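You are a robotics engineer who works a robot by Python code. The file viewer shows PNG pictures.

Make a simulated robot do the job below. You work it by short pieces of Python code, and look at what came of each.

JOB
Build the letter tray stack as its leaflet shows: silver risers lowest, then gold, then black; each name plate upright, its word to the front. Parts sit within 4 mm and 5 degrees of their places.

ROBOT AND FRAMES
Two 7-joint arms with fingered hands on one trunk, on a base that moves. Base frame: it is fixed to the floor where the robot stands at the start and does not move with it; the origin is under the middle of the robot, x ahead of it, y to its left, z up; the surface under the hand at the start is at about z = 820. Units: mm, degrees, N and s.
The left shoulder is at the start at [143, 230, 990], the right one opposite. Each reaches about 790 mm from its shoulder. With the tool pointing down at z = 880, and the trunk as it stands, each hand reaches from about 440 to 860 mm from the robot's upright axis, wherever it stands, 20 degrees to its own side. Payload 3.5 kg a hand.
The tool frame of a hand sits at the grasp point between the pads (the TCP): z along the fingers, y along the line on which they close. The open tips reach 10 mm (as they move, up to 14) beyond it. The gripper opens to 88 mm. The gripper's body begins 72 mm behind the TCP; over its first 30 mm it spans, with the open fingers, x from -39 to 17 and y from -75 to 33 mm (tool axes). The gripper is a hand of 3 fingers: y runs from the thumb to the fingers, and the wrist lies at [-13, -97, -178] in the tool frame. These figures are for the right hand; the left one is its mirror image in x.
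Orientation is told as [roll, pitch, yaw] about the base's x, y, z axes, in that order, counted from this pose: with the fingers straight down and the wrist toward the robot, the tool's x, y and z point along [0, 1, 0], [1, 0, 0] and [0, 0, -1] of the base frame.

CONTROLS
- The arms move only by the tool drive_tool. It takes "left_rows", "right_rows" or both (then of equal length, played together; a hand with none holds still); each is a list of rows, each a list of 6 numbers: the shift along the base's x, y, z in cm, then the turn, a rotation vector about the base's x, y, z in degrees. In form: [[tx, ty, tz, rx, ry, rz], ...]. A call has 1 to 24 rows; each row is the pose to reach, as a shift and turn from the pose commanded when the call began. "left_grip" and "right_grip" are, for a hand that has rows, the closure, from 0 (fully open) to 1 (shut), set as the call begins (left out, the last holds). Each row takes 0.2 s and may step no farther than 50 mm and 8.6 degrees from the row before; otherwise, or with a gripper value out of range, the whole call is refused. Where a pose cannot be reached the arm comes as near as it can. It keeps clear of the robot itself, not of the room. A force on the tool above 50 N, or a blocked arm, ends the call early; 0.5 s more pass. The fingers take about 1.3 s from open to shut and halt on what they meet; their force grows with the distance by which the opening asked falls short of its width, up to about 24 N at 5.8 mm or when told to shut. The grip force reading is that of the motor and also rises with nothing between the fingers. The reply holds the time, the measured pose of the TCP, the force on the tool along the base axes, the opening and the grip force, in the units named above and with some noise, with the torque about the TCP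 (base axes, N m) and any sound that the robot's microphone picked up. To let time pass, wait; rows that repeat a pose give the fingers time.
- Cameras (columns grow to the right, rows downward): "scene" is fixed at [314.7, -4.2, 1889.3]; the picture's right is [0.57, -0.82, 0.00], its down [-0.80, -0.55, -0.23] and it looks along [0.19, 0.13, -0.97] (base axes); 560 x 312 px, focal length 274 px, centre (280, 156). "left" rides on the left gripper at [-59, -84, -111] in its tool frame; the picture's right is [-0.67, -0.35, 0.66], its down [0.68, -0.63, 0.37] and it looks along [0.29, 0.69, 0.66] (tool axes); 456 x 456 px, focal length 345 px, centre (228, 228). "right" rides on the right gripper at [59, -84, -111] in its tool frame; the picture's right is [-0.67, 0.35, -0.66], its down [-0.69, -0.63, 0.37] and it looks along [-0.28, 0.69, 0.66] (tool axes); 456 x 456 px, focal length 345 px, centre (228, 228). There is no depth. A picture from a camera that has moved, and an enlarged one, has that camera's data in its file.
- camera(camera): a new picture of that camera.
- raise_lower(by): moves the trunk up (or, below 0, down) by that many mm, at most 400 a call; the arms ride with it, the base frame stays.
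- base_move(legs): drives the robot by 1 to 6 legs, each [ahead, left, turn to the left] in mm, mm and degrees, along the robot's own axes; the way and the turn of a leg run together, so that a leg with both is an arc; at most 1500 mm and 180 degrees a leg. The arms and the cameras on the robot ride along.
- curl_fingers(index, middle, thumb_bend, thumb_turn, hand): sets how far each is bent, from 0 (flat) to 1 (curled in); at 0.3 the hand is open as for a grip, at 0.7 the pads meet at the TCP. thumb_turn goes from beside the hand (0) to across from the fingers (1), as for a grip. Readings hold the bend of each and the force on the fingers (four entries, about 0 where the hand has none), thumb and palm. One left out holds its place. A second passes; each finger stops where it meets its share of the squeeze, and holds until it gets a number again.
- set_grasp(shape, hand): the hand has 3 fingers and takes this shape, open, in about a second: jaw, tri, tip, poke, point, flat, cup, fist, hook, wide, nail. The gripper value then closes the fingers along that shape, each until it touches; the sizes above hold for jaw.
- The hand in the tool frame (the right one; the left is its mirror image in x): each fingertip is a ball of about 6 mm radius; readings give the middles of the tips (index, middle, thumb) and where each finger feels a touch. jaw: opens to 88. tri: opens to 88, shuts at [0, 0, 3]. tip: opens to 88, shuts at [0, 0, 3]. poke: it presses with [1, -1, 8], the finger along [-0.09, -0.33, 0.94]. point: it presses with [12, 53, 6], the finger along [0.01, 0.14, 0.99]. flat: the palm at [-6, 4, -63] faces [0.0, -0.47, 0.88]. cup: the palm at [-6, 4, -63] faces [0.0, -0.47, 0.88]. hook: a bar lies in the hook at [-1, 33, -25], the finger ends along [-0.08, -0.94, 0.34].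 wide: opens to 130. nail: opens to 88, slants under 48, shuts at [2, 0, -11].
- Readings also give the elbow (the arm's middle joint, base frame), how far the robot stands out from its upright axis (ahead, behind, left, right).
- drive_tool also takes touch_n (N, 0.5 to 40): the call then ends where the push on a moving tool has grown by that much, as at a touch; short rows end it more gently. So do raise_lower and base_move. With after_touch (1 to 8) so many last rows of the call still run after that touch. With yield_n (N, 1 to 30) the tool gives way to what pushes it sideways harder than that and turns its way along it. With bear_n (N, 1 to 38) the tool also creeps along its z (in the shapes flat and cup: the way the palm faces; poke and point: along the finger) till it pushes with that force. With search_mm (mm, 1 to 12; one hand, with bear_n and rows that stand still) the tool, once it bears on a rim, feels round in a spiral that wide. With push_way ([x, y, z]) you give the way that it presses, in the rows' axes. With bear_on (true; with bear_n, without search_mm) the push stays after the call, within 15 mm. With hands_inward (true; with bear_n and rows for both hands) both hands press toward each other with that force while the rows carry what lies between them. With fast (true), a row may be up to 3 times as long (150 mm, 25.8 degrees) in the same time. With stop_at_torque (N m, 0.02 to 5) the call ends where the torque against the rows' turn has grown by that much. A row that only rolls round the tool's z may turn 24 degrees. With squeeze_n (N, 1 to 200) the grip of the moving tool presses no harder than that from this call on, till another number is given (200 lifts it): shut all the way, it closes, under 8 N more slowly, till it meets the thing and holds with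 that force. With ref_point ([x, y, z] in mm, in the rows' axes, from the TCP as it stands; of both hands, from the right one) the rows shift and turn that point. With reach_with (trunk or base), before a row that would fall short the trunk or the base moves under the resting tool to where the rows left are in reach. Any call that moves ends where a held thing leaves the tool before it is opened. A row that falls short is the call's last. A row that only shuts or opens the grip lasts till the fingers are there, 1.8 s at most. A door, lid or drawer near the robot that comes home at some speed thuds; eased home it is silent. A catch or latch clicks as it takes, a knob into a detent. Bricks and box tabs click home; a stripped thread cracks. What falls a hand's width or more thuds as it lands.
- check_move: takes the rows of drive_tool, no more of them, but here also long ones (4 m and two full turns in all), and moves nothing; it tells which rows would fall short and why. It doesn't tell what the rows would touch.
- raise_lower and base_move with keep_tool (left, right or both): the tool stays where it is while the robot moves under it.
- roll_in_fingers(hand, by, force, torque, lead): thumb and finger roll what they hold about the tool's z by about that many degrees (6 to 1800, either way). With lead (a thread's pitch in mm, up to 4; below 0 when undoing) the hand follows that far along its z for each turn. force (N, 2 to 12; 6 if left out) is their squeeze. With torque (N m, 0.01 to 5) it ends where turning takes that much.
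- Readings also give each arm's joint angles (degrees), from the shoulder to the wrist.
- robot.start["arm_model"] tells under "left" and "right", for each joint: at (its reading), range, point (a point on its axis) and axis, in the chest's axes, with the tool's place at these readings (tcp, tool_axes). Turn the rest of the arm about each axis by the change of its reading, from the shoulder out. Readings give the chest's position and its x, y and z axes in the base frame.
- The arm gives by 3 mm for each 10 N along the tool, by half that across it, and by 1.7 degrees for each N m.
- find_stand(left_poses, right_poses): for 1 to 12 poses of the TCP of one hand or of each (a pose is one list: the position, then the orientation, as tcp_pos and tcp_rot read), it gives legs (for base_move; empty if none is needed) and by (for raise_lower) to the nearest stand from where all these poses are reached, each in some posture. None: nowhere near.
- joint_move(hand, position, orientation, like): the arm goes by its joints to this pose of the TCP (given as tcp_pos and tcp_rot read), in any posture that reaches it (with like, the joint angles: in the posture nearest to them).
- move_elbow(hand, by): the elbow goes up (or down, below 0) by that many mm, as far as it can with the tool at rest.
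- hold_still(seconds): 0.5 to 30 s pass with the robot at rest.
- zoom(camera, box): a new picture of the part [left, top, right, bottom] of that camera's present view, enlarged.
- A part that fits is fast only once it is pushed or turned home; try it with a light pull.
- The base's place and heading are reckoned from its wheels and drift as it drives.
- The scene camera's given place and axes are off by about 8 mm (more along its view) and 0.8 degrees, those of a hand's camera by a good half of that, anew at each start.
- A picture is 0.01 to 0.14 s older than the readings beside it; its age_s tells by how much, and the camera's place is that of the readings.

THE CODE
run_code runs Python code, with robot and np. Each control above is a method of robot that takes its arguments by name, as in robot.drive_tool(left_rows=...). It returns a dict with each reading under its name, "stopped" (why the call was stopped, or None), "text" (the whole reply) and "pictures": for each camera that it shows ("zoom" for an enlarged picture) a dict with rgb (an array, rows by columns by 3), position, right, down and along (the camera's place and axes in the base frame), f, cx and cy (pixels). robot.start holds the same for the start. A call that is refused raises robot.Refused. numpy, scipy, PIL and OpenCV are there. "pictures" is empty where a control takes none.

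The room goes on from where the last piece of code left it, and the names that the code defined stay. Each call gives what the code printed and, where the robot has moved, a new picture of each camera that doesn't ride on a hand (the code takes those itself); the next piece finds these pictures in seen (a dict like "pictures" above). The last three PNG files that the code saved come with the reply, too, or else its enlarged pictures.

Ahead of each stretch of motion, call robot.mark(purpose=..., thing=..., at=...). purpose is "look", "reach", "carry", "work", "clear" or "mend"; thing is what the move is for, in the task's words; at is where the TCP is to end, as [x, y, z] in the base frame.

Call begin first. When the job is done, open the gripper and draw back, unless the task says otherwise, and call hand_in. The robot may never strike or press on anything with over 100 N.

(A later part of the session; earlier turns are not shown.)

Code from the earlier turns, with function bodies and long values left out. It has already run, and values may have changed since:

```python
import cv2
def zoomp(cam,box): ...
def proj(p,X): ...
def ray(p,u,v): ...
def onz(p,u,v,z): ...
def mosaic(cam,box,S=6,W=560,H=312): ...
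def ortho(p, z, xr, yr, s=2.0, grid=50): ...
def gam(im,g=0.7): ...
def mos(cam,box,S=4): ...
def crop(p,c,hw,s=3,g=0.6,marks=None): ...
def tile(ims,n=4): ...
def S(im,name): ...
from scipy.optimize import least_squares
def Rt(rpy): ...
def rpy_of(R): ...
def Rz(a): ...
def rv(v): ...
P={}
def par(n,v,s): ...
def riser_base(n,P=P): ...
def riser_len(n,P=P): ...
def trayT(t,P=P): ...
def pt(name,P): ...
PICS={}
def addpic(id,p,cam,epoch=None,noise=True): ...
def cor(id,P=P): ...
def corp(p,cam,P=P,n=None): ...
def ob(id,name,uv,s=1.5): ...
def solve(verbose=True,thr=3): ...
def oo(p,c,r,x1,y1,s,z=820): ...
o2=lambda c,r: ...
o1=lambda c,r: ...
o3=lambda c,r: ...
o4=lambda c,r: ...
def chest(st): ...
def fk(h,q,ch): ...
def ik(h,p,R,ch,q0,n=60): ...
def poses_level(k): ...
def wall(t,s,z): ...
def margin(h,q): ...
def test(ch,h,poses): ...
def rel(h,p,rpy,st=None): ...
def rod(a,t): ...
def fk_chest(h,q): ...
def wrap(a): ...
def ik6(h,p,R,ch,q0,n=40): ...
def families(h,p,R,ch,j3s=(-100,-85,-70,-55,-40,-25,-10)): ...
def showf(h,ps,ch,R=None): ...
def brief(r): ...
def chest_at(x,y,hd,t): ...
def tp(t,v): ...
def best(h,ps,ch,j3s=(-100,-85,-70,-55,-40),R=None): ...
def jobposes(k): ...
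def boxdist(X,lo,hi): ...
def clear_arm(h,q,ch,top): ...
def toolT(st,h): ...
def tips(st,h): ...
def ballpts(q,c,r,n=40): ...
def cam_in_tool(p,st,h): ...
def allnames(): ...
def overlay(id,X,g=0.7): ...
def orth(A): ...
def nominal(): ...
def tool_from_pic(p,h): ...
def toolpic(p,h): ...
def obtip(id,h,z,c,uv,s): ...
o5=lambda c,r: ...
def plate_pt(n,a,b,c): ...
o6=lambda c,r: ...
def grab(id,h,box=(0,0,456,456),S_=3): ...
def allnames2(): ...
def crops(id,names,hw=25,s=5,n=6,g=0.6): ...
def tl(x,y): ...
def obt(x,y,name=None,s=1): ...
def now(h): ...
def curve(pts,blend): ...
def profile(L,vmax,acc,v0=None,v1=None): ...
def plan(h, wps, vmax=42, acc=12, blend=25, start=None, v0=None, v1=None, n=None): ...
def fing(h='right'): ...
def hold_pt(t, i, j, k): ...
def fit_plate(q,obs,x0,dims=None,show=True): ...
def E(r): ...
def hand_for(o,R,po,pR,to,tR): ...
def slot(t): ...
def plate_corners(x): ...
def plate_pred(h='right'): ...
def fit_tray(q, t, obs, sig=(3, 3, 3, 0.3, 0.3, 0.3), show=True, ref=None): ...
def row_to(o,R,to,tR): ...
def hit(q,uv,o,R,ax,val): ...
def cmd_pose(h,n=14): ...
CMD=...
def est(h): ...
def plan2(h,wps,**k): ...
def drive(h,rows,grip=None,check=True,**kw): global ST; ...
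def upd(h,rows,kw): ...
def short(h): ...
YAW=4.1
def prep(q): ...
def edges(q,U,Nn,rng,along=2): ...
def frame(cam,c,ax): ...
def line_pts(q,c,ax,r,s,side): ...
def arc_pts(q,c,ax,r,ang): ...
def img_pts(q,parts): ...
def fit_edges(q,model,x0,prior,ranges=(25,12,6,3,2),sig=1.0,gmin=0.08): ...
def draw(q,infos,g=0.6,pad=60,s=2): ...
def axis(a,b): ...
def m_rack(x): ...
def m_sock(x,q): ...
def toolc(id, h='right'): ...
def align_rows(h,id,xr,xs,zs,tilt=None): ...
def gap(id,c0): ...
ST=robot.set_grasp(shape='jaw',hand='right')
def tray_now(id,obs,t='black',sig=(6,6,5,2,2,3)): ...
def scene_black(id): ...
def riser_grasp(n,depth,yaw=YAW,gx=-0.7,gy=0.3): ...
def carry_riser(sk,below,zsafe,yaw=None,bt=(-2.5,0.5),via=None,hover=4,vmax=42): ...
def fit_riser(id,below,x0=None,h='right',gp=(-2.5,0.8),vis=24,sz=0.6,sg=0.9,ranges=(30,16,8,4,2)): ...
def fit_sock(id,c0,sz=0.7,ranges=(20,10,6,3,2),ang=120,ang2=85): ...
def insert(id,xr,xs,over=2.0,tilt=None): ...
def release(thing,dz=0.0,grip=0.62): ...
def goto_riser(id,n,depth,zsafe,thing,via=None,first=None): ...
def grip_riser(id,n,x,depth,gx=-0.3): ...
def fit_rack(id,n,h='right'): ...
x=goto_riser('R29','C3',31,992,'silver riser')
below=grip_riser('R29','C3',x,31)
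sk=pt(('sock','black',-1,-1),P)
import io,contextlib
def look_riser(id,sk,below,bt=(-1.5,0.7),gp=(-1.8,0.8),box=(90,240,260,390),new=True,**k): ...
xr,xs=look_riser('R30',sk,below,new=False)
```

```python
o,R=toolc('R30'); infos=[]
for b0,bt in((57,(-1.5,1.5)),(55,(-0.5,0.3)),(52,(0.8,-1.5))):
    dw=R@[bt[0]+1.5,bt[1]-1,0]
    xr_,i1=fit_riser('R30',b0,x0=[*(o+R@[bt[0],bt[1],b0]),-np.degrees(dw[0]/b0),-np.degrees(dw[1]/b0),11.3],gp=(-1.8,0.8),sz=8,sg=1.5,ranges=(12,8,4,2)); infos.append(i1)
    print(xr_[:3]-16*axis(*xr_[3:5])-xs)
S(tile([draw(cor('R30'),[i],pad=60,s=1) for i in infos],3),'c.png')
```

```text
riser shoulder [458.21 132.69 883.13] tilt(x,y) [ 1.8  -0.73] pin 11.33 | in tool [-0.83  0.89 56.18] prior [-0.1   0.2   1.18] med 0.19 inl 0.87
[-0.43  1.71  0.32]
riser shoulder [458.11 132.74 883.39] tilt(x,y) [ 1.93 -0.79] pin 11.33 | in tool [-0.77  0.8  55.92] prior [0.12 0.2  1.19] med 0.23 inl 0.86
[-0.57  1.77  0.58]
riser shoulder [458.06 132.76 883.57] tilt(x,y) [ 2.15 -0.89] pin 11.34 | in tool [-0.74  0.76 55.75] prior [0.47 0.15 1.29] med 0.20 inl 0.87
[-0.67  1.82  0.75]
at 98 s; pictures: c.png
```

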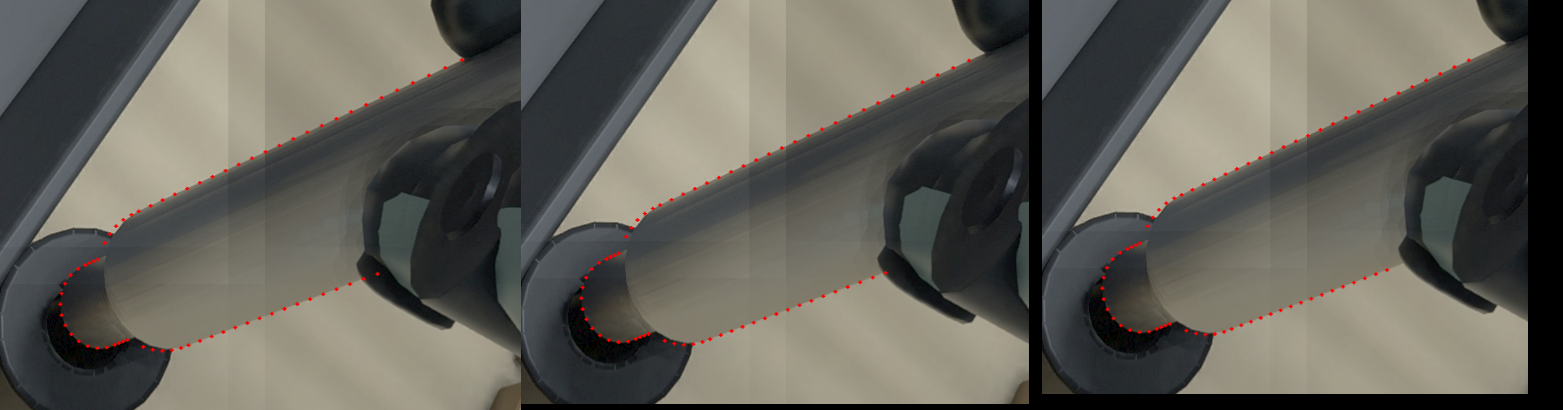

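```python
xr_,i1=fit_riser('R30',56.6,x0=[458.2,132.7,883,1,-0.5,11.3],ranges=(8,4,2)); print(xr_[:3]-16*axis(*xr_[3:5])-xs)
rows=align_rows('right','R30',xr_,xs,[(0.7,16),(1,15),(1,13),(1,10.5),(1,7),(1,3.5),(1,0.5),(1,-3.5)]); print(rows[1])
z=CMD['right'][0][2]; drive('right',rows,touch_n=5); fing(); print(z-CMD['right'][0][2])
b=zoomp('right',[115,270,215,370]); S(gam(b['rgb'],.5),'c.png')
```

```text
riser shoulder [458.28 132.66 882.68] tilt(x,y) [ 1.03 -0.38] pin 11.3 | in tool [-0.87  0.96 56.64] prior [0.09 1.49 1.28] med 0.22 inl 0.87
[-0.15  1.58 -0.15]
[-0.116, -0.109, -0.088, -0.381, -1.03, 0.0]
t 99.4 R cam [454.53 133.13 935.03] [-0.3  -0.95  4.17] cmd [455.09 132.74 935.77] [-0.45 -1.    4.1 ] F [-0.1  0.  -0.4] T [-0.05 -0.03  0.  ] w 8.8 g 7.7 q [ 86  70 -78 144  77 -98 125] el [ 339. -168. 1164.]
  STOP: stopped in row 6 (right hand): the force on the tool changed by as much as was asked; the commanded pose now lies on the row's line, as far along as the tool got
tips [[5.1, 8.9, 2.9], [-8.6, 10.1, 3.0], [-0.9, -8.8, 2.1]] forces [4.8, 3.5, 0.0, 0.1, 6.2, 0.0] bend [0.68, 0.67, 0.66, 1.0] touch [[3.1, 6.3, 2.3], [-6.2, 6.9, 2.6], [0.2, -4.5, 2.1]] w 8.8 g 7.7 meanF None
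4.070250996852337
at 99 s; pictures: scene, c.png
```

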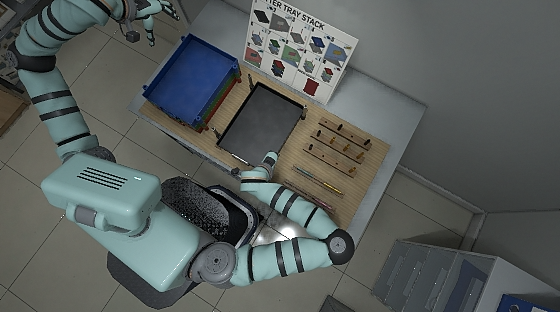

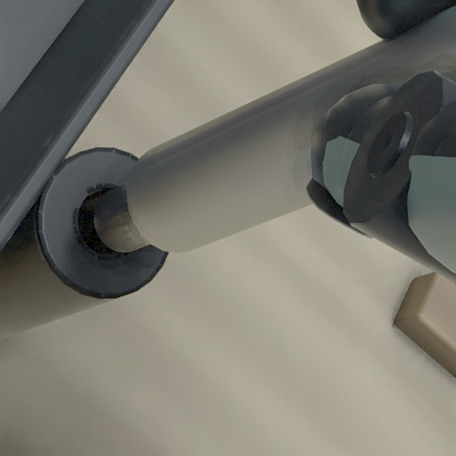

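```python
grab('R31','right',(90,240,280,390),6); o,R=toolc('R31'); infos=[]
xs,i2=fit_sock('R31',xs+[-0.3,0,0],ang2=60)
for b0,bt in((56,(-1.5,1.5)),(53,(-1,0.5)),(51,(-1,0))):
    xr_,i1=fit_riser('R31',b0,x0=[*(o+R@[bt[0],bt[1],b0]),0,0,11.3],gp=(-1.3,1.2),sz=8,sg=1.0,ranges=(24,12,8,4,2)); infos.append(i1)
    print(xr_[:3]-16*axis(*xr_[3:5])-xs)
S(tile([draw(cor('R31'),[i,i2],pad=40,s=1) for i in infos],3),'c.png')
b=zoomp('right',[110,295,170,355]); S(cv2.resize(gam(b['rgb'],.45),None,fx=2,fy=2,interpolation=cv2.INTER_CUBIC),'a.png')
Z=mos('scene',[250,145,290,185],6); addpic('Z31',Z,'scene'); S(cv2.resize(overlay('Z31',[sk],0.6),None,fx=3,fy=3,interpolation=cv2.INTER_CUBIC),'o1.png')
```

```text
R31 tcp from cam [454.53 133.13 935.03] [-0.3  -0.95  4.17]
socket [457.46 132.06 866.49] shift [-0.37  0.87 -0.33] med 0.48 inl 0.81
riser shoulder [457.07 131.69 881.29] tilt(x,y) [-0.45  0.37] pin 11.33 | in tool [-1.34  1.54 53.77] prior [-0.28  0.05  0.81] med 0.19 inl 0.83
[-0.27 -0.47 -1.2 ]
riser shoulder [457.19 131.63 880.97] tilt(x,y) [-0.63  0.47] pin 11.31 | in tool [-1.41  1.65 54.09] prior [0.14 0.09 0.77] med 0.23 inl 0.89
[-0.1  -0.57 -1.52]
riser shoulder [457.16 131.65 881.04] tilt(x,y) [-0.63  0.47] pin 11.31 | in tool [-1.39  1.62 54.02] prior [0.38 0.11 0.74] med 0.19 inl 0.89
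[-0.13 -0.55 -1.45]
at 99 s; pictures: c.png, a.png, o1.png
```

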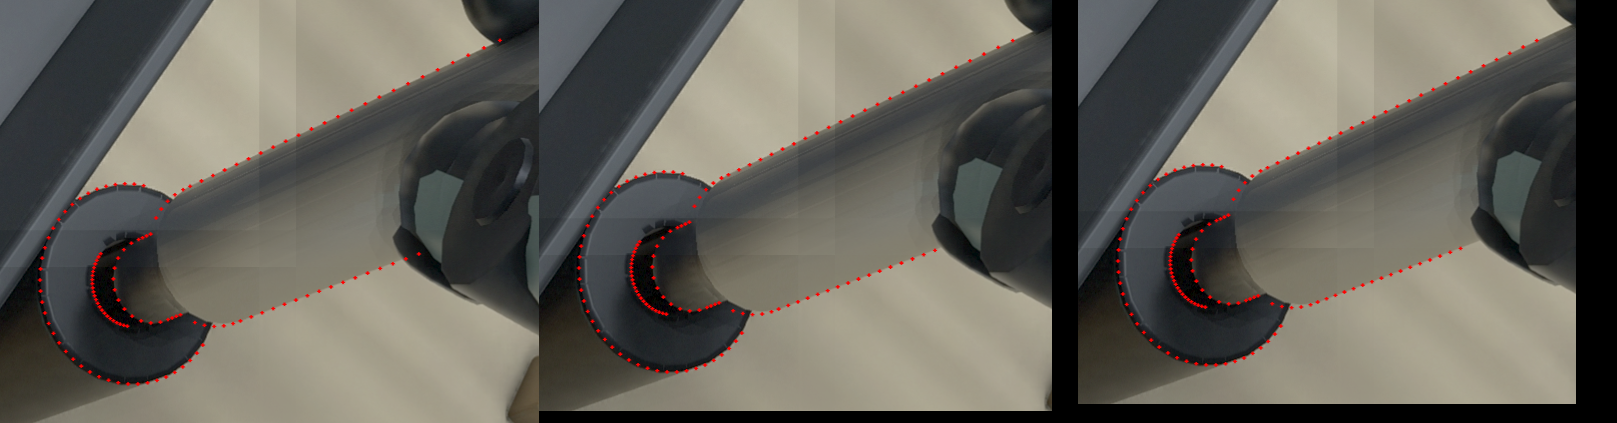

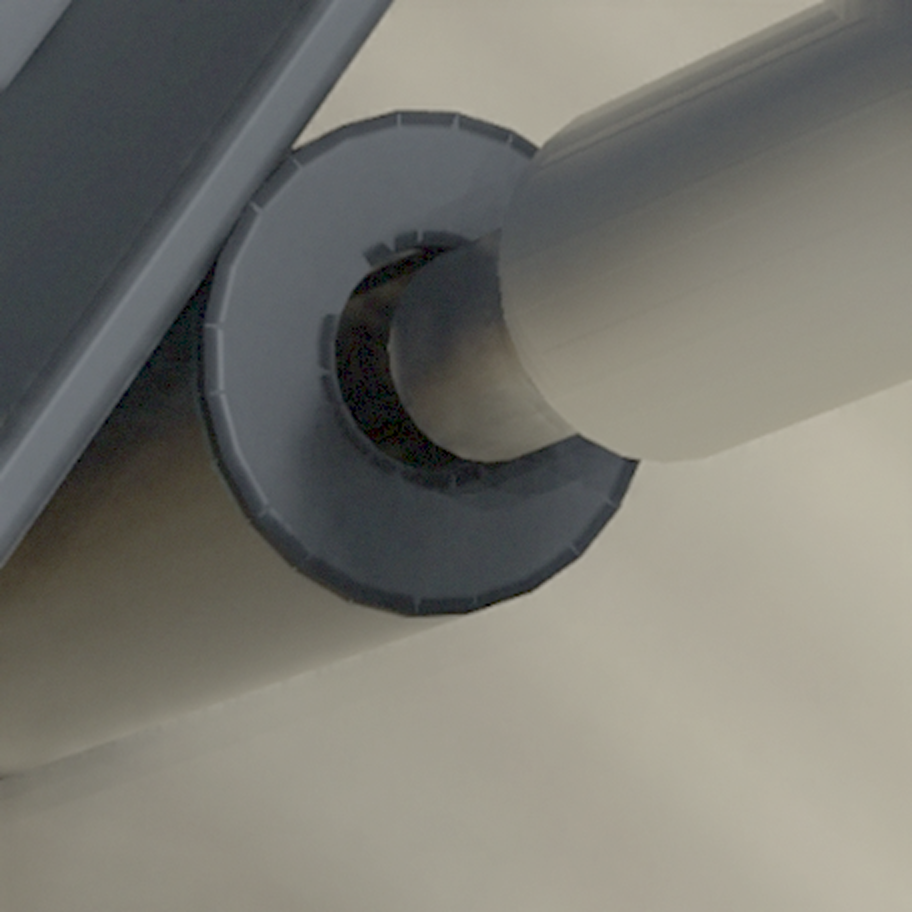

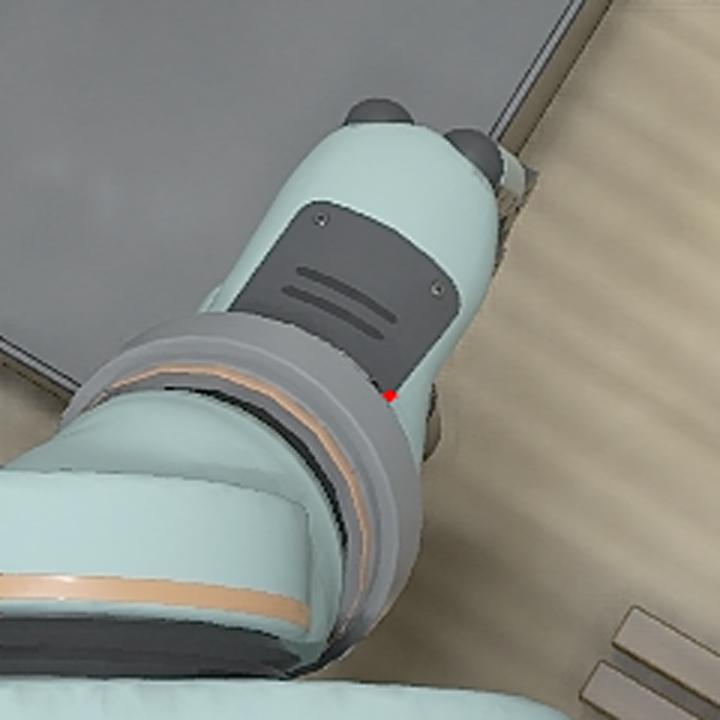

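```python
rows=align_rows('right','R31',xr_,xs,[(1,13.5),(1,11.5),(1,9),(1,6.5),(1,3.5),(1,0.5),(1,-3.5)],tilt=(-0.3,0.3)); print(rows[1])
z=CMD['right'][0][2]; drive('right',rows,touch_n=6); fing(); print(z-CMD['right'][0][2])
b=zoomp('right',[115,270,215,370]); S(gam(b['rgb'],.5),'c.png')
```

```text
[0.059, 0.013, -0.303, 0.3, 0.3, -0.0]
t 101.3 R cam [455.22 132.73 918.59] [ 0.04 -0.63  4.22] cmd [455.68 132.87 917.74] [-0.13 -0.72  4.1 ] F [0.1 0.3 2.7] T [-0.05 -0.01  0.02] w 10.0 g 8.2 q [ 83  69 -79 143  73 -97 125] el [ 339. -168. 1152.]
tips [[5.0, 9.2, 3.0], [-8.6, 10.1, 3.0], [-0.9, -8.8, 2.1]] forces [4.1, 2.8, 0.0, 0.0, 5.4, 0.0] bend [0.68, 0.67, 0.66, 1.0] touch [[2.4, 5.9, 2.5], [-7.1, 5.5, 3.0], [-0.1, -5.2, 1.9]] w 10.0 g 8.2 meanF None
18.029999999999973
at 101 s; pictures: scene, c.png
```

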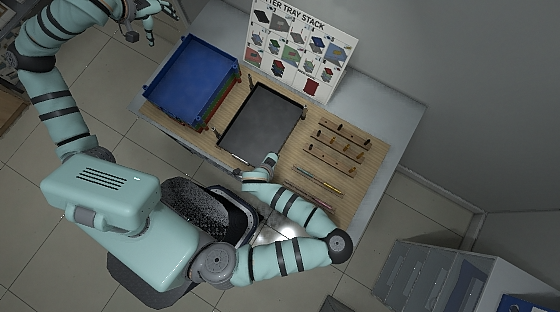

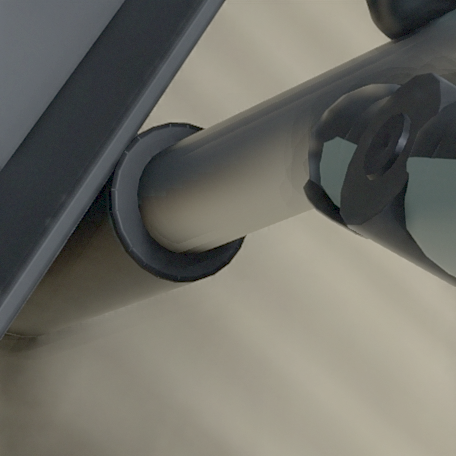

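```python
release('silver riser',0.3,grip=0.66)
def drive2(rl,rr,gl=None,gr=None,check=True,**kw):
    global ST
    if check:
        t=robot.check_move(left_rows=rl,right_rows=rr)['text']
        if 'every row is in reach' not in t: print('NOT MOVED:',t); raise RuntimeError('short')
    a=dict(left_rows=rl,right_rows=rr)
    if gl is not None: a['left_grip']=gl
    if gr is not None: a['right_grip']=gr
    ST=robot.drive_tool(**a,**kw)
    for h,r in(('left',rl),('right',rr)): upd(h,r,kw); short(h)
def both(wl,wr,bl=25,br=25,**k):
    n=max(len(plan2('left',wl,blend=bl,**k)),len(plan2('right',wr,blend=br,**k)))
    return plan2('left',wl,blend=bl,n=n,**k),plan2('right',wr,blend=br,n=n,**k)
A_=58
def tray_grips(t): return tp(t,[155.9,A_,31]),tp(t,[-156.0,-A_,17.5])
gl,gr=tray_grips('blue'); print(gl,gr)
o,R=est('right')
robot.mark(purpose='reach',thing='blue tray',at=gr.tolist())
rl,rr=both([(gl+[0,0,70],[0,0,YAW]),(gl,None)],[(o+[8,0,42],None),(o+[8,70,80],[0,0,YAW]),([gr[0],gr[1],998],None),(gr,None)],bl=45,br=[15,30,35],vmax=42,acc=10)
print(len(rl))
drive2(rl,rr,gl=0.68,gr=0.68)
R32=grab('R32','right',(0,0,456,456),3); L4=grab('L4','left',(0,0,456,456),3)
def tray_pts(t):
    return [pt(('sock',t,a,b),P) for a in(1,-1) for b in(1,-1)]+[pt(('cor',t,a,b,1),P) for a in(1,-1) for b in(1,-1)]+[pt(hold_pt(t,*k),P) for k in[(2,2,1),(2,-2,1),(2,3,1),(2,-3,1),(2,2,0),(2,-2,0)]]+[tp(t,[157.3,y,39]) for y in range(-100,101,20)]+[tp(t,[-157.3,y,22.3]) for y in range(-100,101,20)]
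S(overlay('R32',tray_pts('blue')),'r.png'); S(overlay('L4',tray_pts('blue')),'l.png')
```

```text
t 103.0 R cam [456.43 133.64 916.78] [ 0.1  -0.66  4.27] cmd [455.68 132.87 918.14] [-0.13 -0.72  4.1 ] F [-0.6  0.8  0.2] T [-0.02 -0.03 -0.04] w 31.3 g 0.0 q [ 83  69 -79 143  73 -97 125] el [ 338. -166. 1151.]
tips [[5.1, 20.1, 3.2], [-8.6, 21.1, 3.1], [0.0, -20.7, 1.4]] forces [0.1, 0.1, 0.0, 0.1, 0.0, 0.1] bend [0.57, 0.57, 0.55, 1.0] touch None w 31.3 g 0.0 meanF None
[706.26 653.59 938.51] [403.53 515.4  925.01]
16
t 107.8 L cam [704.89 653.25 939.74] [-0.12 -0.11  4.1 ] cmd [705.46 653.09 939.01] [0.  0.  4.1] F [ 0.  -0.6 -0.3] T [-0.01 -0.02  0.  ] w 28.3 g 0.1 q [ 78  70 -68  75  89 -62  50] el [ 326.  740. 1141.]
t 107.8 R cam [402.75 515.78 924.37] [-0.2  -0.11  4.21] cmd [402.73 515.4  925.71] [-0.   0.   4.1] F [-0.4 -0.1 -0.1] T [0.05 0.03 0.02] w 30.0 g 0.2 q [ 108   -7  -80   82   94 -114  146] el [ 377.  218. 1146.]
R32 tcp from cam [402.75 515.78 924.37] [-0.2  -0.11  4.21]
L4 tcp from cam [704.89 653.25 939.74] [-0.12 -0.11  4.1 ]
at 108 s; pictures: scene, r.png, l.png
```

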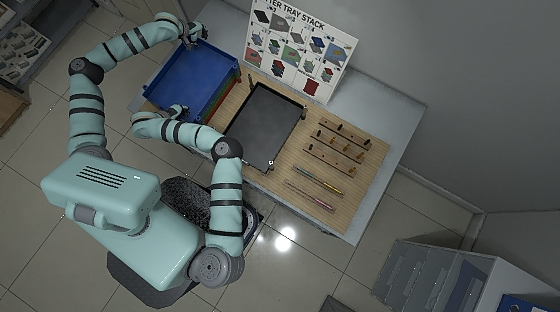

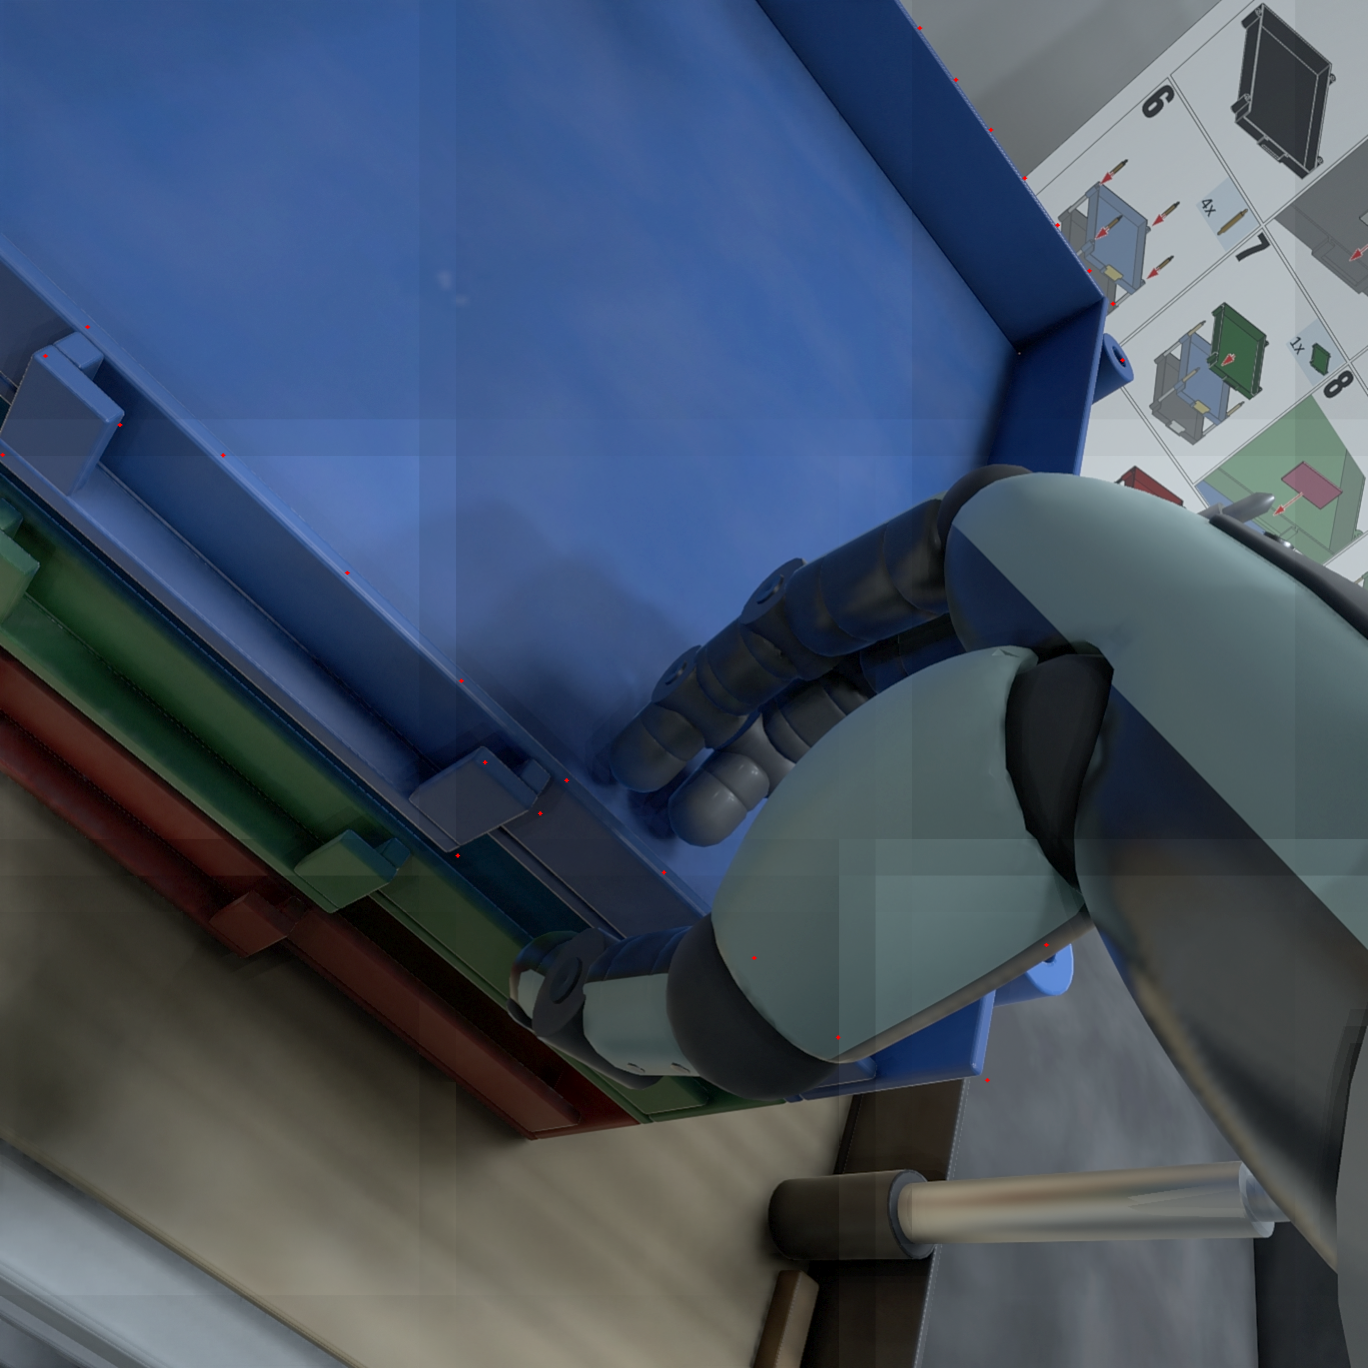

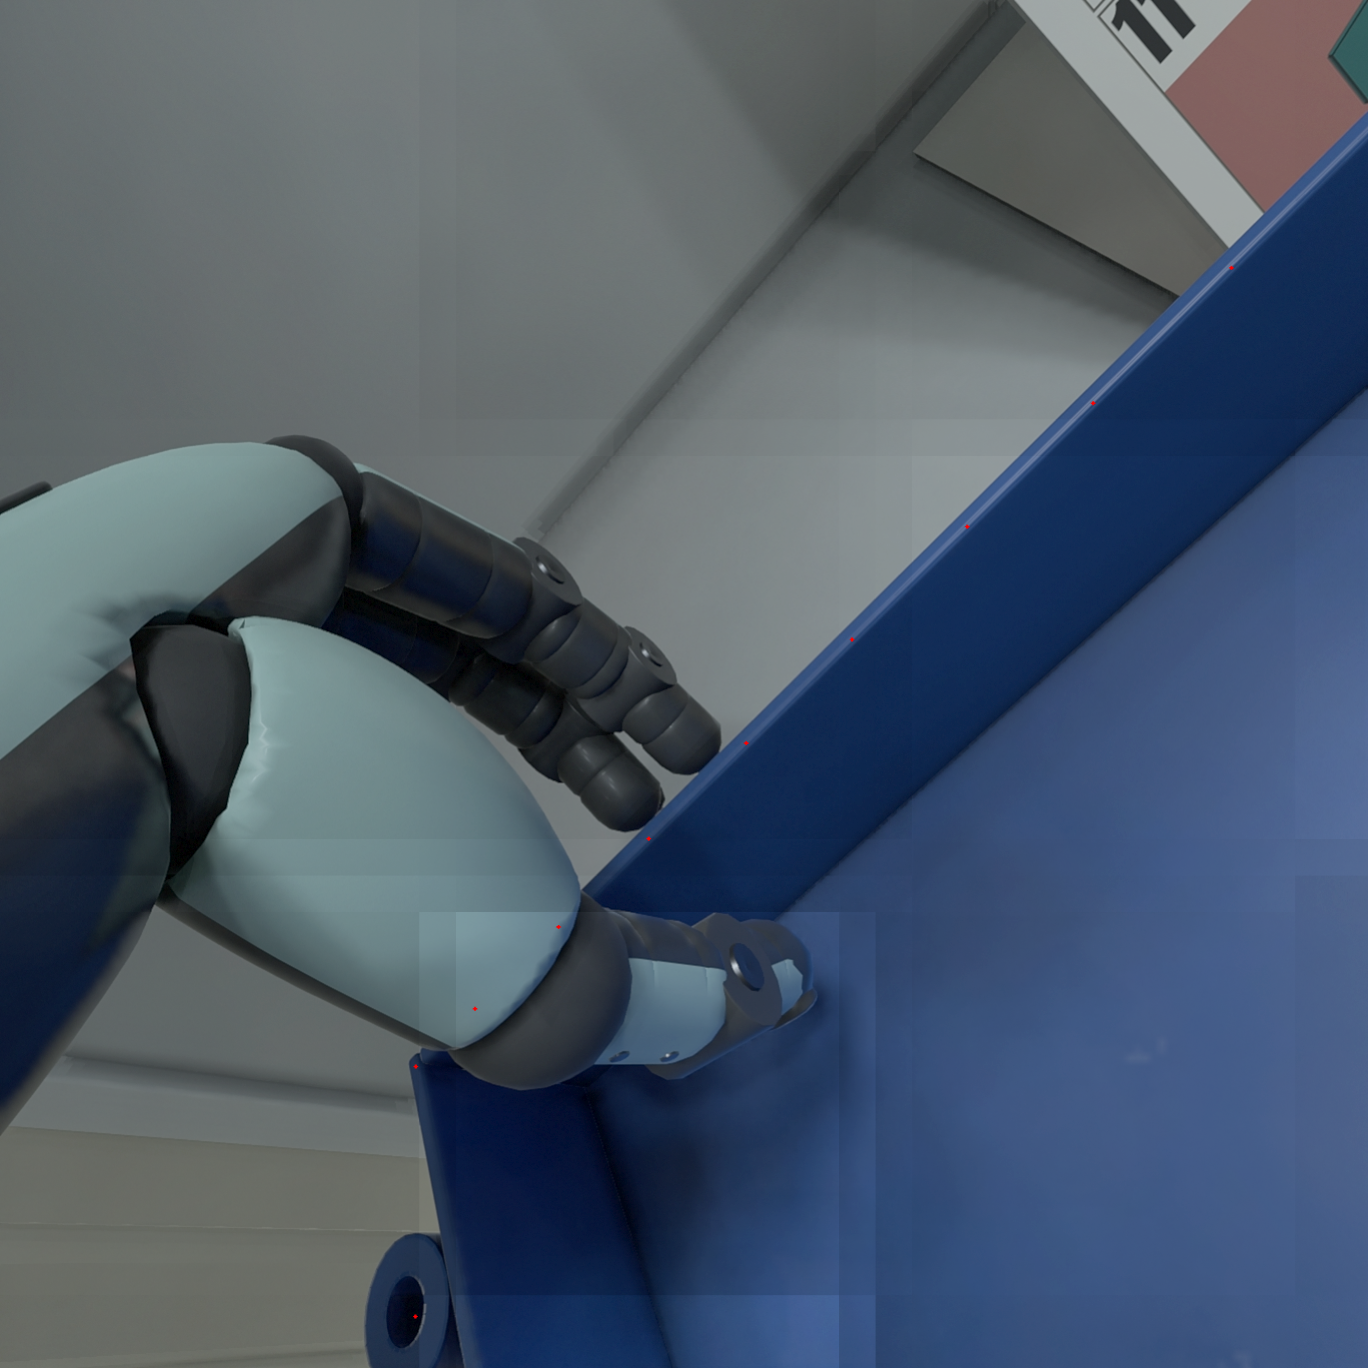

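```python
drive2([[0.1,0,0,0,0,0]]*10,[[0,0,0,0,0,0]]*10,gl=1.0,gr=1.0,squeeze_n=15,check=False); fing('left'); fing('right')
F0={h:np.array(ST[h+'_mean force']) for h in('left','right')}
robot.mark(purpose='carry',thing='blue tray',at=tp('black',[-156,-A_,119.3+17.5]).tolist())
rows=[[0,0,z/10,0,0,0] for z in(2,5,9,12,12,12)]
drive2(rows,rows,check=False); fing('left'); fing('right')
R33=grab('R33','right',(0,0,456,456),2); S(gam(R33['rgb'],0.6),'r.png')
```

```text
t 110.3 L cam [705.12 652.8  939.83] [-0.25 -0.12  4.02] cmd [706.46 653.09 939.01] [0.  0.  4.1] F [-0.1 -1.8  0.1] T [-0.01  0.02  0.  ] w 0.0 g 14.8 q [ 78  69 -68  75  89 -62  50] el [ 331.  735. 1140.]
t 110.3 R cam [402.23 515.1  924.29] [-0.3  -0.12  4.15] cmd [402.73 515.4  925.71] [-0.   0.   4.1] F [ 0.8  0.2 -1. ] T [-0.07 -0.03 -0.02] w 0.1 g 14.8 q [ 108   -7  -80   82   94 -114  146] el [ 377.  218. 1146.]
tips [[-4.6, 2.3, 4.5], [7.7, 2.8, 2.6], [0.2, -8.2, 1.9]] forces [8.8, 3.7, 0.1, 0.0, 13.0, 0.0] bend [0.7, 0.71, 0.69, 1.0] touch [[-5.3, -0.6, 3.8], [7.6, -0.3, 3.5], [-0.3, -4.6, 1.7]] w 0.0 g 14.8 meanF [0.24, -0.13, 0.18]
tips [[9.2, 0.9, 2.8], [-8.9, 1.6, 2.9], [1.5, -9.2, 1.9]] forces [10.4, 4.6, 0.0, 0.1, 14.3, 0.1] bend [0.7, 0.71, 0.68, 1.0] touch [[8.5, -2.1, 2.5], [-9.1, -2.5, 3.0], [2.5, -4.7, 2.6]] w 0.1 g 14.8 meanF [0.39, 0.0, 0.33]
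t 111.6 L cam [706.04 652.73 950.08] [-0.11 -0.07  4.07] cmd [706.46 653.09 951.01] [0.  0.  4.1] F [-1.3 -0.5 -2.2] T [ 0.   -0.01  0.03] w 0.0 g 14.9 q [ 79  70 -67  75  90 -64  50] el [ 327.  734. 1148.]
t 111.6 R cam [403.46 516.22 935.8 ] [-0.22 -0.25  4.25] cmd [402.73 515.4  937.71] [-0.   0.   4.1] F [ 1.6  0.9 -1.5] T [ 0.03 -0.02  0.  ] w 0.1 g 14.5 q [ 110   -7  -79   82   96 -115  146] el [ 374.  221. 1157.]
tips [[-4.6, 2.3, 4.5], [8.4, 2.4, 2.9], [0.2, -8.2, 1.9]] forces [8.5, 3.5, 0.0, 0.0, 13.5, 0.1] bend [0.7, 0.71, 0.69, 1.0] touch [[-5.3, -1.2, 3.1], [9.3, -0.9, 2.3], [0.0, -3.8, 2.2]] w 0.0 g 14.9 meanF [-1.34, -0.82, -2.03]
tips [[2.8, 2.3, 3.1], [-8.9, 2.3, 2.9], [0.1, -8.1, 2.1]] forces [8.9, 6.3, 0.0, 0.0, 13.7, 0.0] bend [0.71, 0.71, 0.68, 1.0] touch [[2.4, -0.3, 3.4], [-8.2, -0.8, 3.3], [0.3, -4.0, 1.7]] w 0.1 g 14.5 meanF [1.16, 0.23, -2.09]
R33 tcp from cam [403.46 516.22 935.8 ] [-0.22 -0.25  4.25]
at 112 s; pictures: scene, r.png
```

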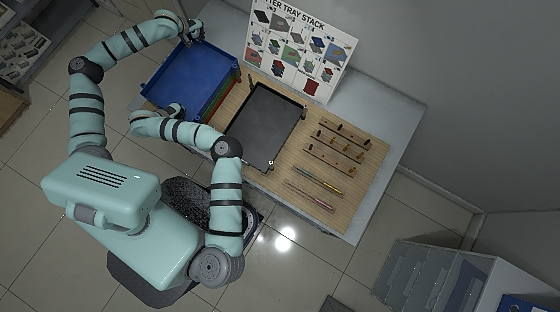

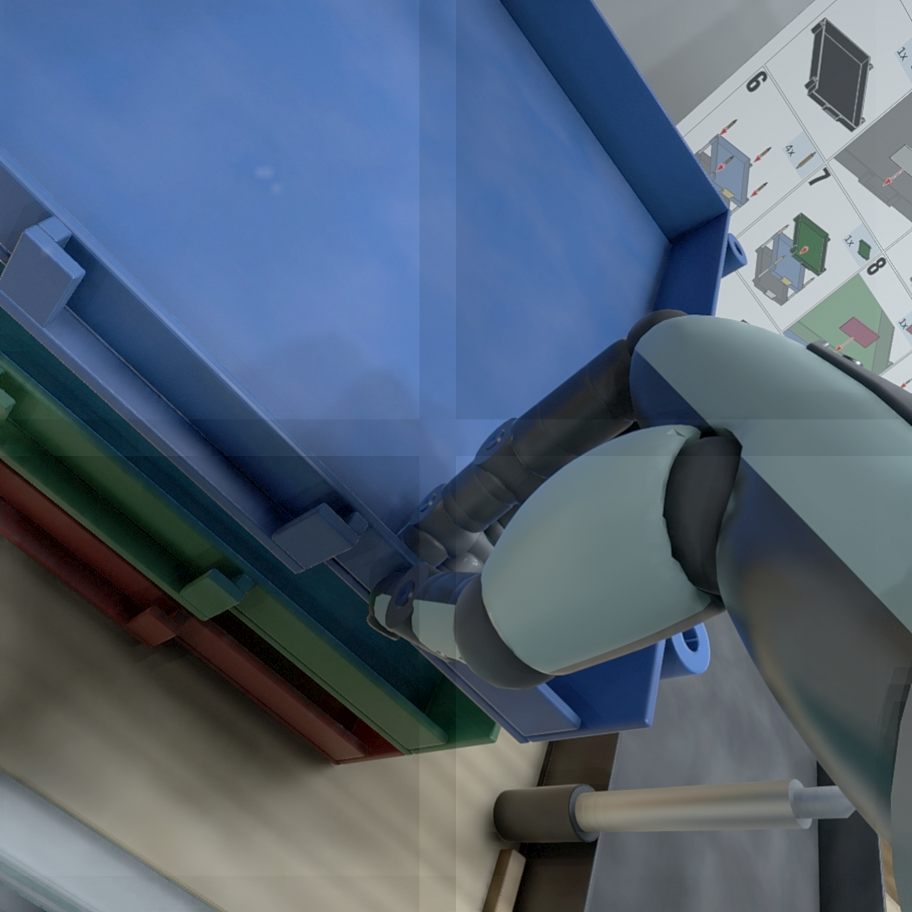

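```python
def tray_model(o,R,q,what):
    L,W,H,sx,sy=P['tray']; parts=[]; cam=(q['position']-o)@R
    def seg(a,b,n):
        a,b=np.array(a,float),np.array(b,float); t=np.linspace(0.04,0.96,n)[:,None]; d=(b-a)/np.linalg.norm(b-a)
        parts.append((o+(a+(b-a)*t)@R.T,np.tile(R@d,(n,1))))
    for a in(1,-1):
        for b in(1,-1):
            if (a,b) in what.get('sock',[]):
                c=o+R@[a*sx,b*sy,H]; parts.append(arc_pts(q,c,R[:,2],4.2,np.linspace(0,345,24))); parts.append(arc_pts(q,c,R[:,2],9.5,np.linspace(0,345,24)))
    th=2.5
    for k in what.get('edge',[]):
        if k=='back': seg([L-.15,-W,H-.15],[L-.15,W,H-.15],30)
        if k=='left': seg([-L,W-.15,H-.15],[L,W-.15,H-.15],30)
        if k=='right': seg([-L,-W+.15,H-.15],[L,-W+.15,H-.15],30)
        if k=='rightin': seg([-L,-W+th-.15,H-.15],[L,-W+th-.15,H-.15],30)
        if k=='fback': seg([L-th,-W+th,th],[L-th,W-th,th],24)
        if k=='fleft': seg([-L,W-th,th],[L-th,W-th,th],24)
        if k=='fright': seg([-L,-W+th,th],[L-th,-W+th,th],24)
    return parts
def fit_multi(views,x0,model,prior,ranges=(12,8,5,3,2),gmin=0.08):
    x=np.array(x0,float)
    for rng in ranges:
        data=[]
        for q,what,sg in views:
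            U,Nn=img_pts(q,model(x,q,what)); Ed,g=edges(q,U,Nn,rng,along=1); H,W=q['rgb'].shape[:2]
            data.append((Ed,(g>gmin)*((U[:,0]>3)&(U[:,0]<W-3)&(U[:,1]>3)&(U[:,1]<H-3))*1.0))
        fs=max(rng/6,0.6)
        def raw(x):
            out=[]
            for (q,what,sg),(Ed,w) in zip(views,data):
                U,Nn=img_pts(q,model(x,q,what)); out.append(w*((U-Ed)*Nn).sum(1))
            return out
        def fr(x): return np.concatenate([np.sign(r)*fs*np.sqrt(np.log1p((r/fs)**2))/v[2] for r,v in zip(raw(x),views)]+[prior(x)])
        s=least_squares(fr,x); x=s.x
    infos=[dict(U=img_pts(q,model(x,q,what))[0],inl=np.sum((np.abs(r)<1)&(w>0))/len(w)) for (q,what,sg),r,(Ed,w) in zip(views,raw(x),data)]
    return x,infos,np.sqrt(np.diag(np.linalg.inv(s.jac.T@s.jac)))
def tmodel(x,q,what): return tray_model(x[:3],E(x[3:6]),q,what)
Z=mos('scene',[130,20,260,150],6); addpic('Z33',Z,'scene'); R33=grab('R33','right',(300,0,400,380),4); L5=grab('L5','left',(100,0,456,456),3)
o,R=trayT('blue'); x0=np.r_[o+[-3,0,10],0,0,4.1]
X=lambda x:[x[:3]+E(x[3:6])@(np.array([a*124.88,b*124.37,39.08])) for a in(1,-1) for b in(1,-1)]+[x[:3]+E(x[3:6])@(np.array([a*157.27,b*114.98,39.08])) for a in(1,-1) for b in(1,-1)]
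S(cv2.resize(overlay('Z33',X(x0)),None,fx=1.7,fy=1.7,interpolation=cv2.INTER_CUBIC),'o1.png'); S(overlay('R33',X(x0)),'r.png'); S(overlay('L5',X(x0)),'l.png')
```

```text
R33 tcp from cam [403.46 516.22 935.8 ] [-0.22 -0.25  4.25]
L5 tcp from cam [706.04 652.73 950.08] [-0.11 -0.07  4.07]
at 112 s; pictures: o1.png, r.png, l.png
```

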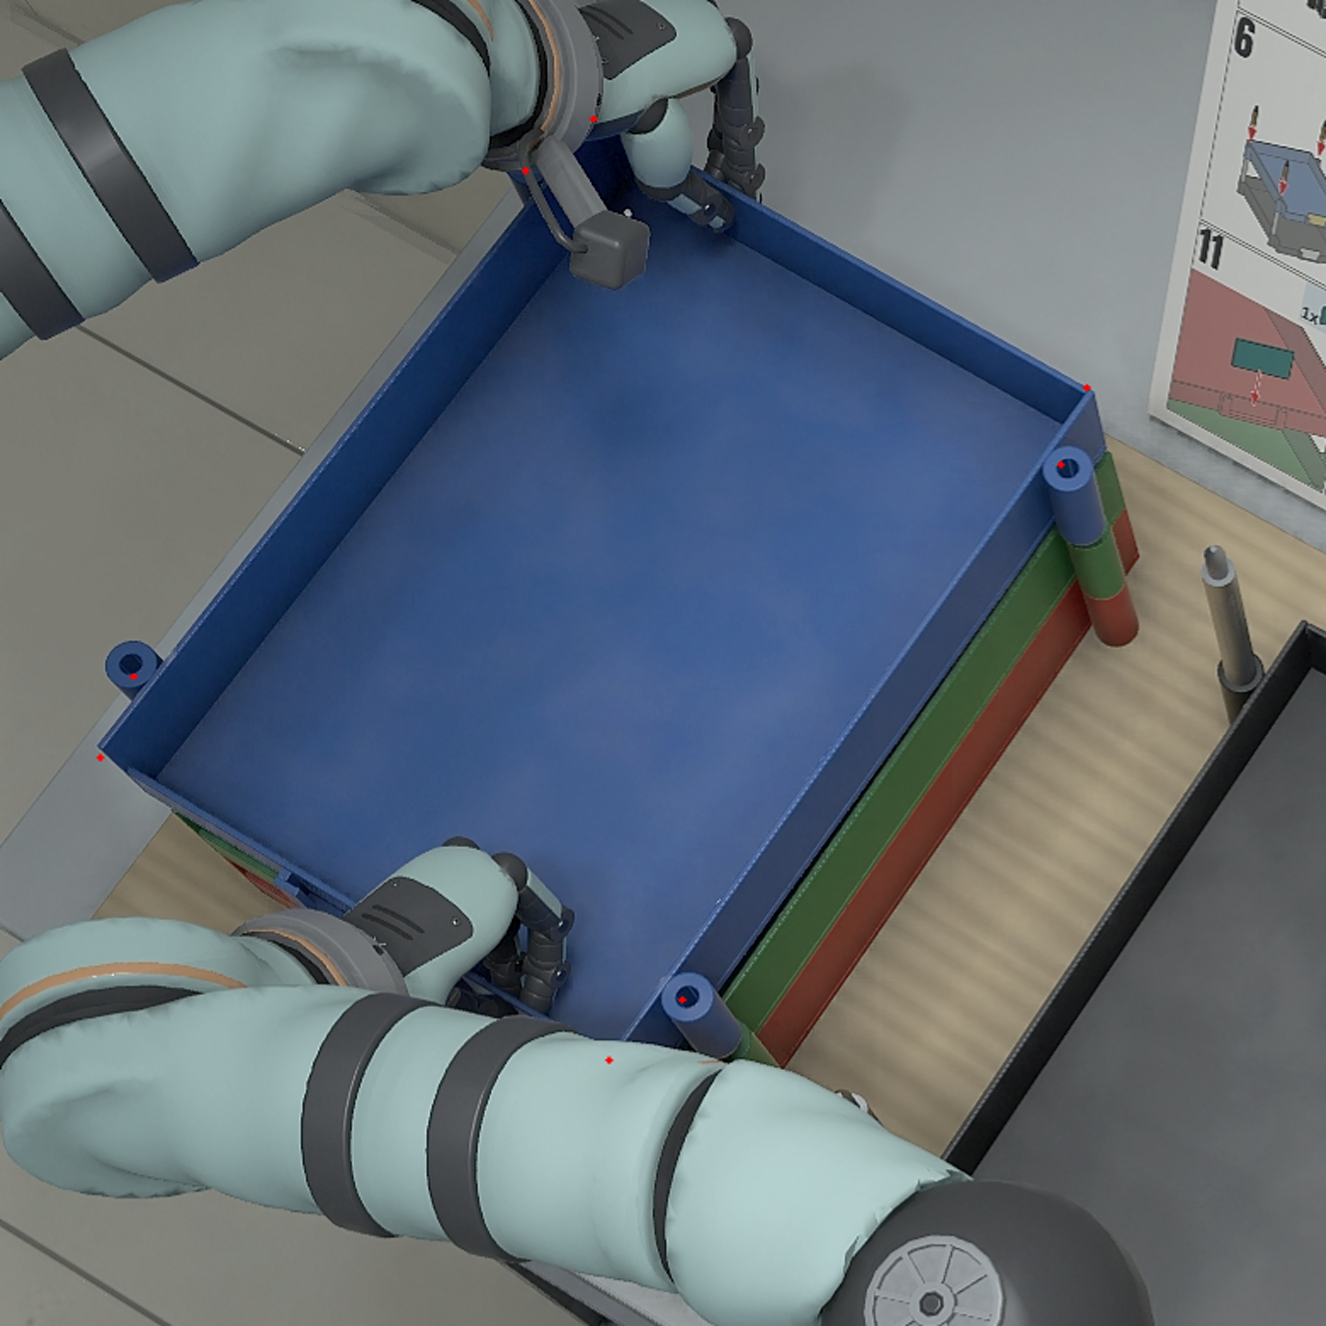

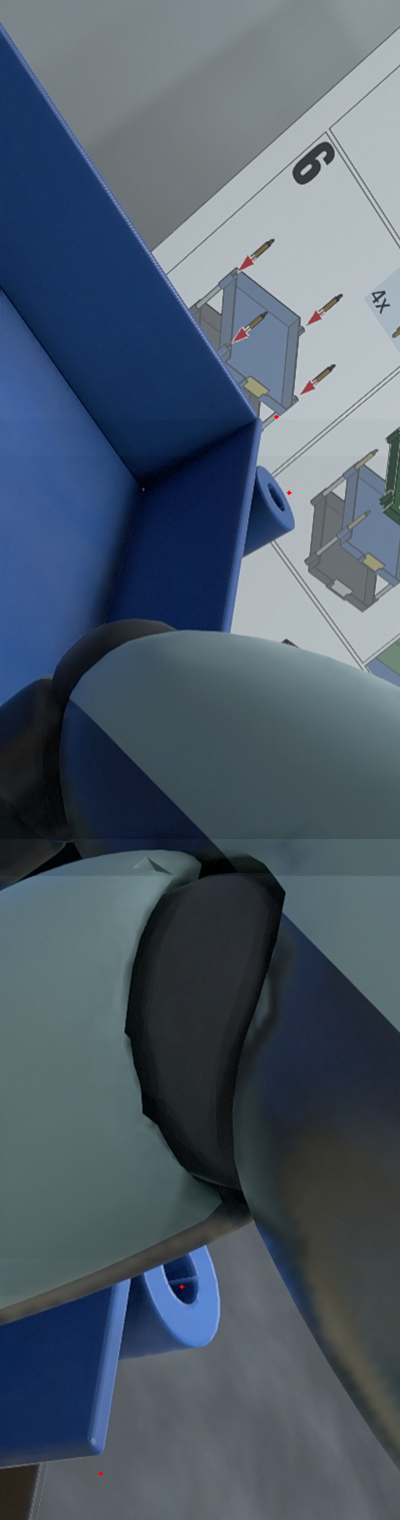

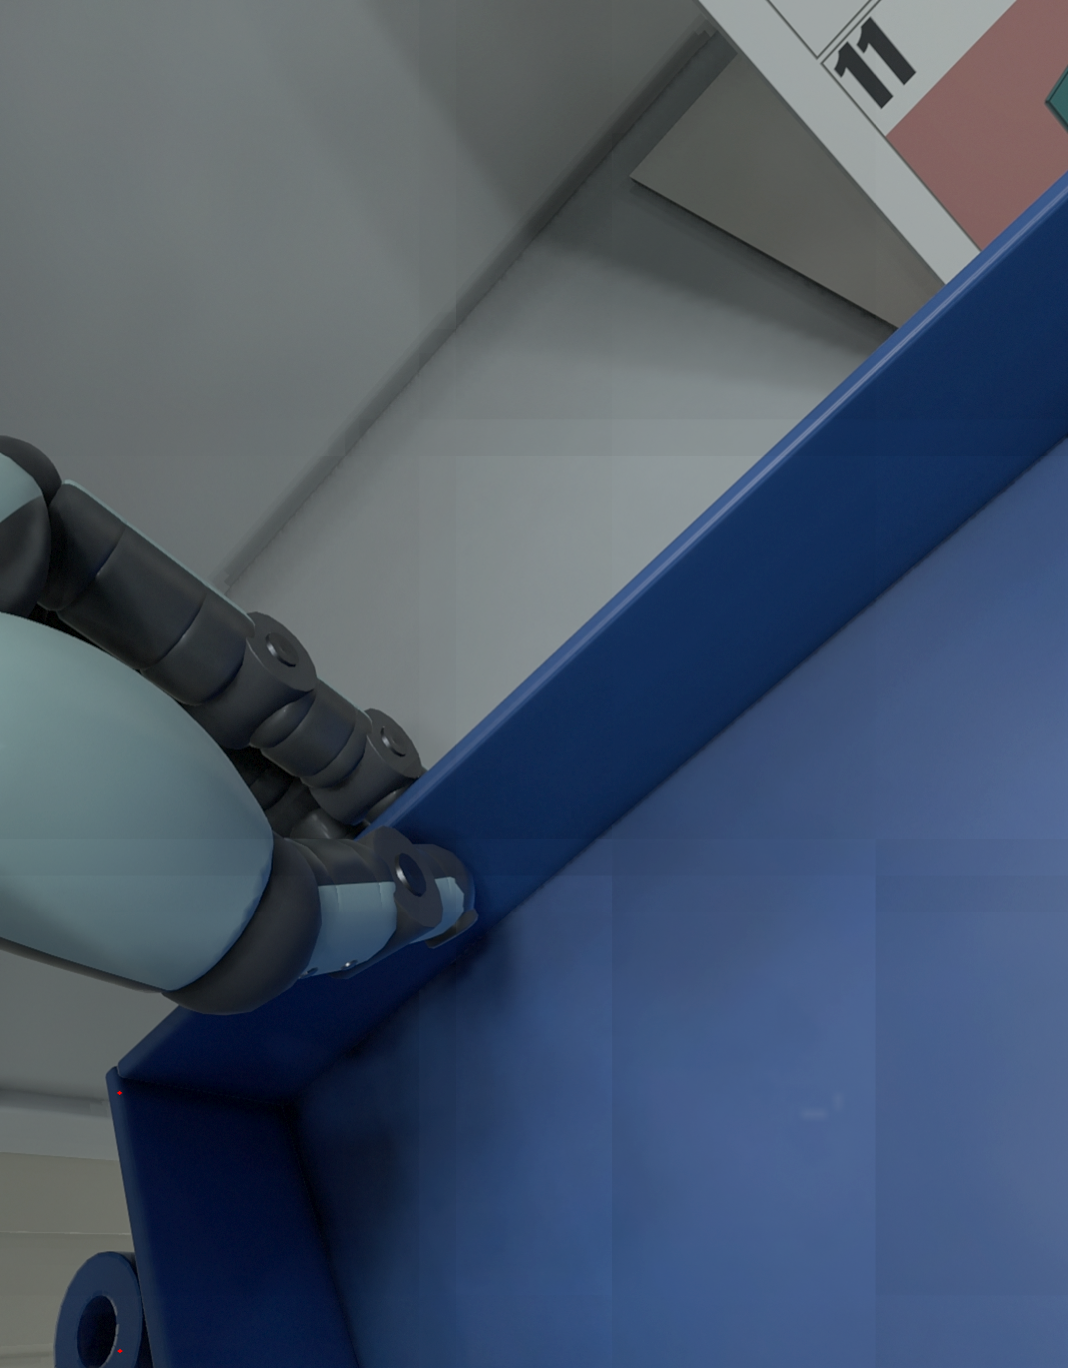

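```python
def tloc(k,a,b):
    L,W,H,sx,sy=P['tray']; return np.array([a*sx,b*sy,H]) if k=='s' else np.array([a*L,b*W,H])
def fit_tray_pts(obs,x0):
    ids=sorted({o[0] for o in obs if PICS[o[0]]['cam']!='scene'})
    def f(x):
        r=[]
        for id,loc,uv,sg in obs:
            q=cor(id); X=x[:3]+E(x[3:6])@loc
            if id in ids: k=6+3*ids.index(id); X=X+x[k:k+3]
            r.append((proj(q,X)-uv)/sg)
        return np.concatenate(r+[x[6:]/0.8])
    s=least_squares(f,np.r_[x0,np.zeros(3*len(ids))]); print('tray',s.x[:6],'sd',np.sqrt(np.diag(np.linalg.inv(s.jac.T@s.jac)))[:6],'cam shifts',s.x[6:],'res',np.round(s.fun,1)); return s.x[:6]
k=1/1.7
obs=[('Z33',tloc('s',-1,1),np.array([131,664])*k,.5),('Z33',tloc('s',1,-1),np.array([1068.5,468])*k,.5),('Z33',tloc('s',-1,-1),np.array([688,995.5])*k,.5),('Z33',tloc('c',1,-1),np.array([1092,388])*k,1),('Z33',tloc('c',-1,1),np.array([97,747])*k,1),
('R33',tloc('s',1,-1),np.array([276,497]),1.5),('R33',tloc('c',1,-1),np.array([261,419]),2),('R33',tloc('c',-1,-1),np.array([102,1455]),2.5),('R33',tloc('s',-1,-1),np.array([182,1273]),3),
('L5',tloc('c',1,1),np.array([106,1072]),3),('L5',tloc('s',1,1),np.array([97,1331]),2)]
xt=fit_tray_pts(obs,x0)
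print([np.round(xt[:3]+E(xt[3:])@(tloc('s',a,b)*[1,1,0]),1) for a in(1,-1) for b in(1,-1)],trayT('blue')[0])
```

```text
tray [553.74 585.05 918.67   1.66   0.76   4.1 ] sd [0.21 0.39 0.53 0.15 0.08 0.06] cam shifts [ 0.06  0.05  0.43 -0.34  0.98  0.31] res [-0.2  0.2 -1.  -1.5  0.3  0.8  0.8  1.3  0.1 -1.  -0.4 -0.1  1.   1.4  0.7 -0.3 -0.9 -0.  -0.6  0.7  0.5 -0.3  0.1  0.1  0.5 -0.4  1.2  0.4]
[array([669.4, 718. , 920.6]), array([687.1, 470. , 913.4]), array([420.4, 700.1, 923.9]), array([438.1, 452.1, 916.7])] [554.94 584.5  907.51]
at 112 s; pictures: none, as the robot has not moved
```

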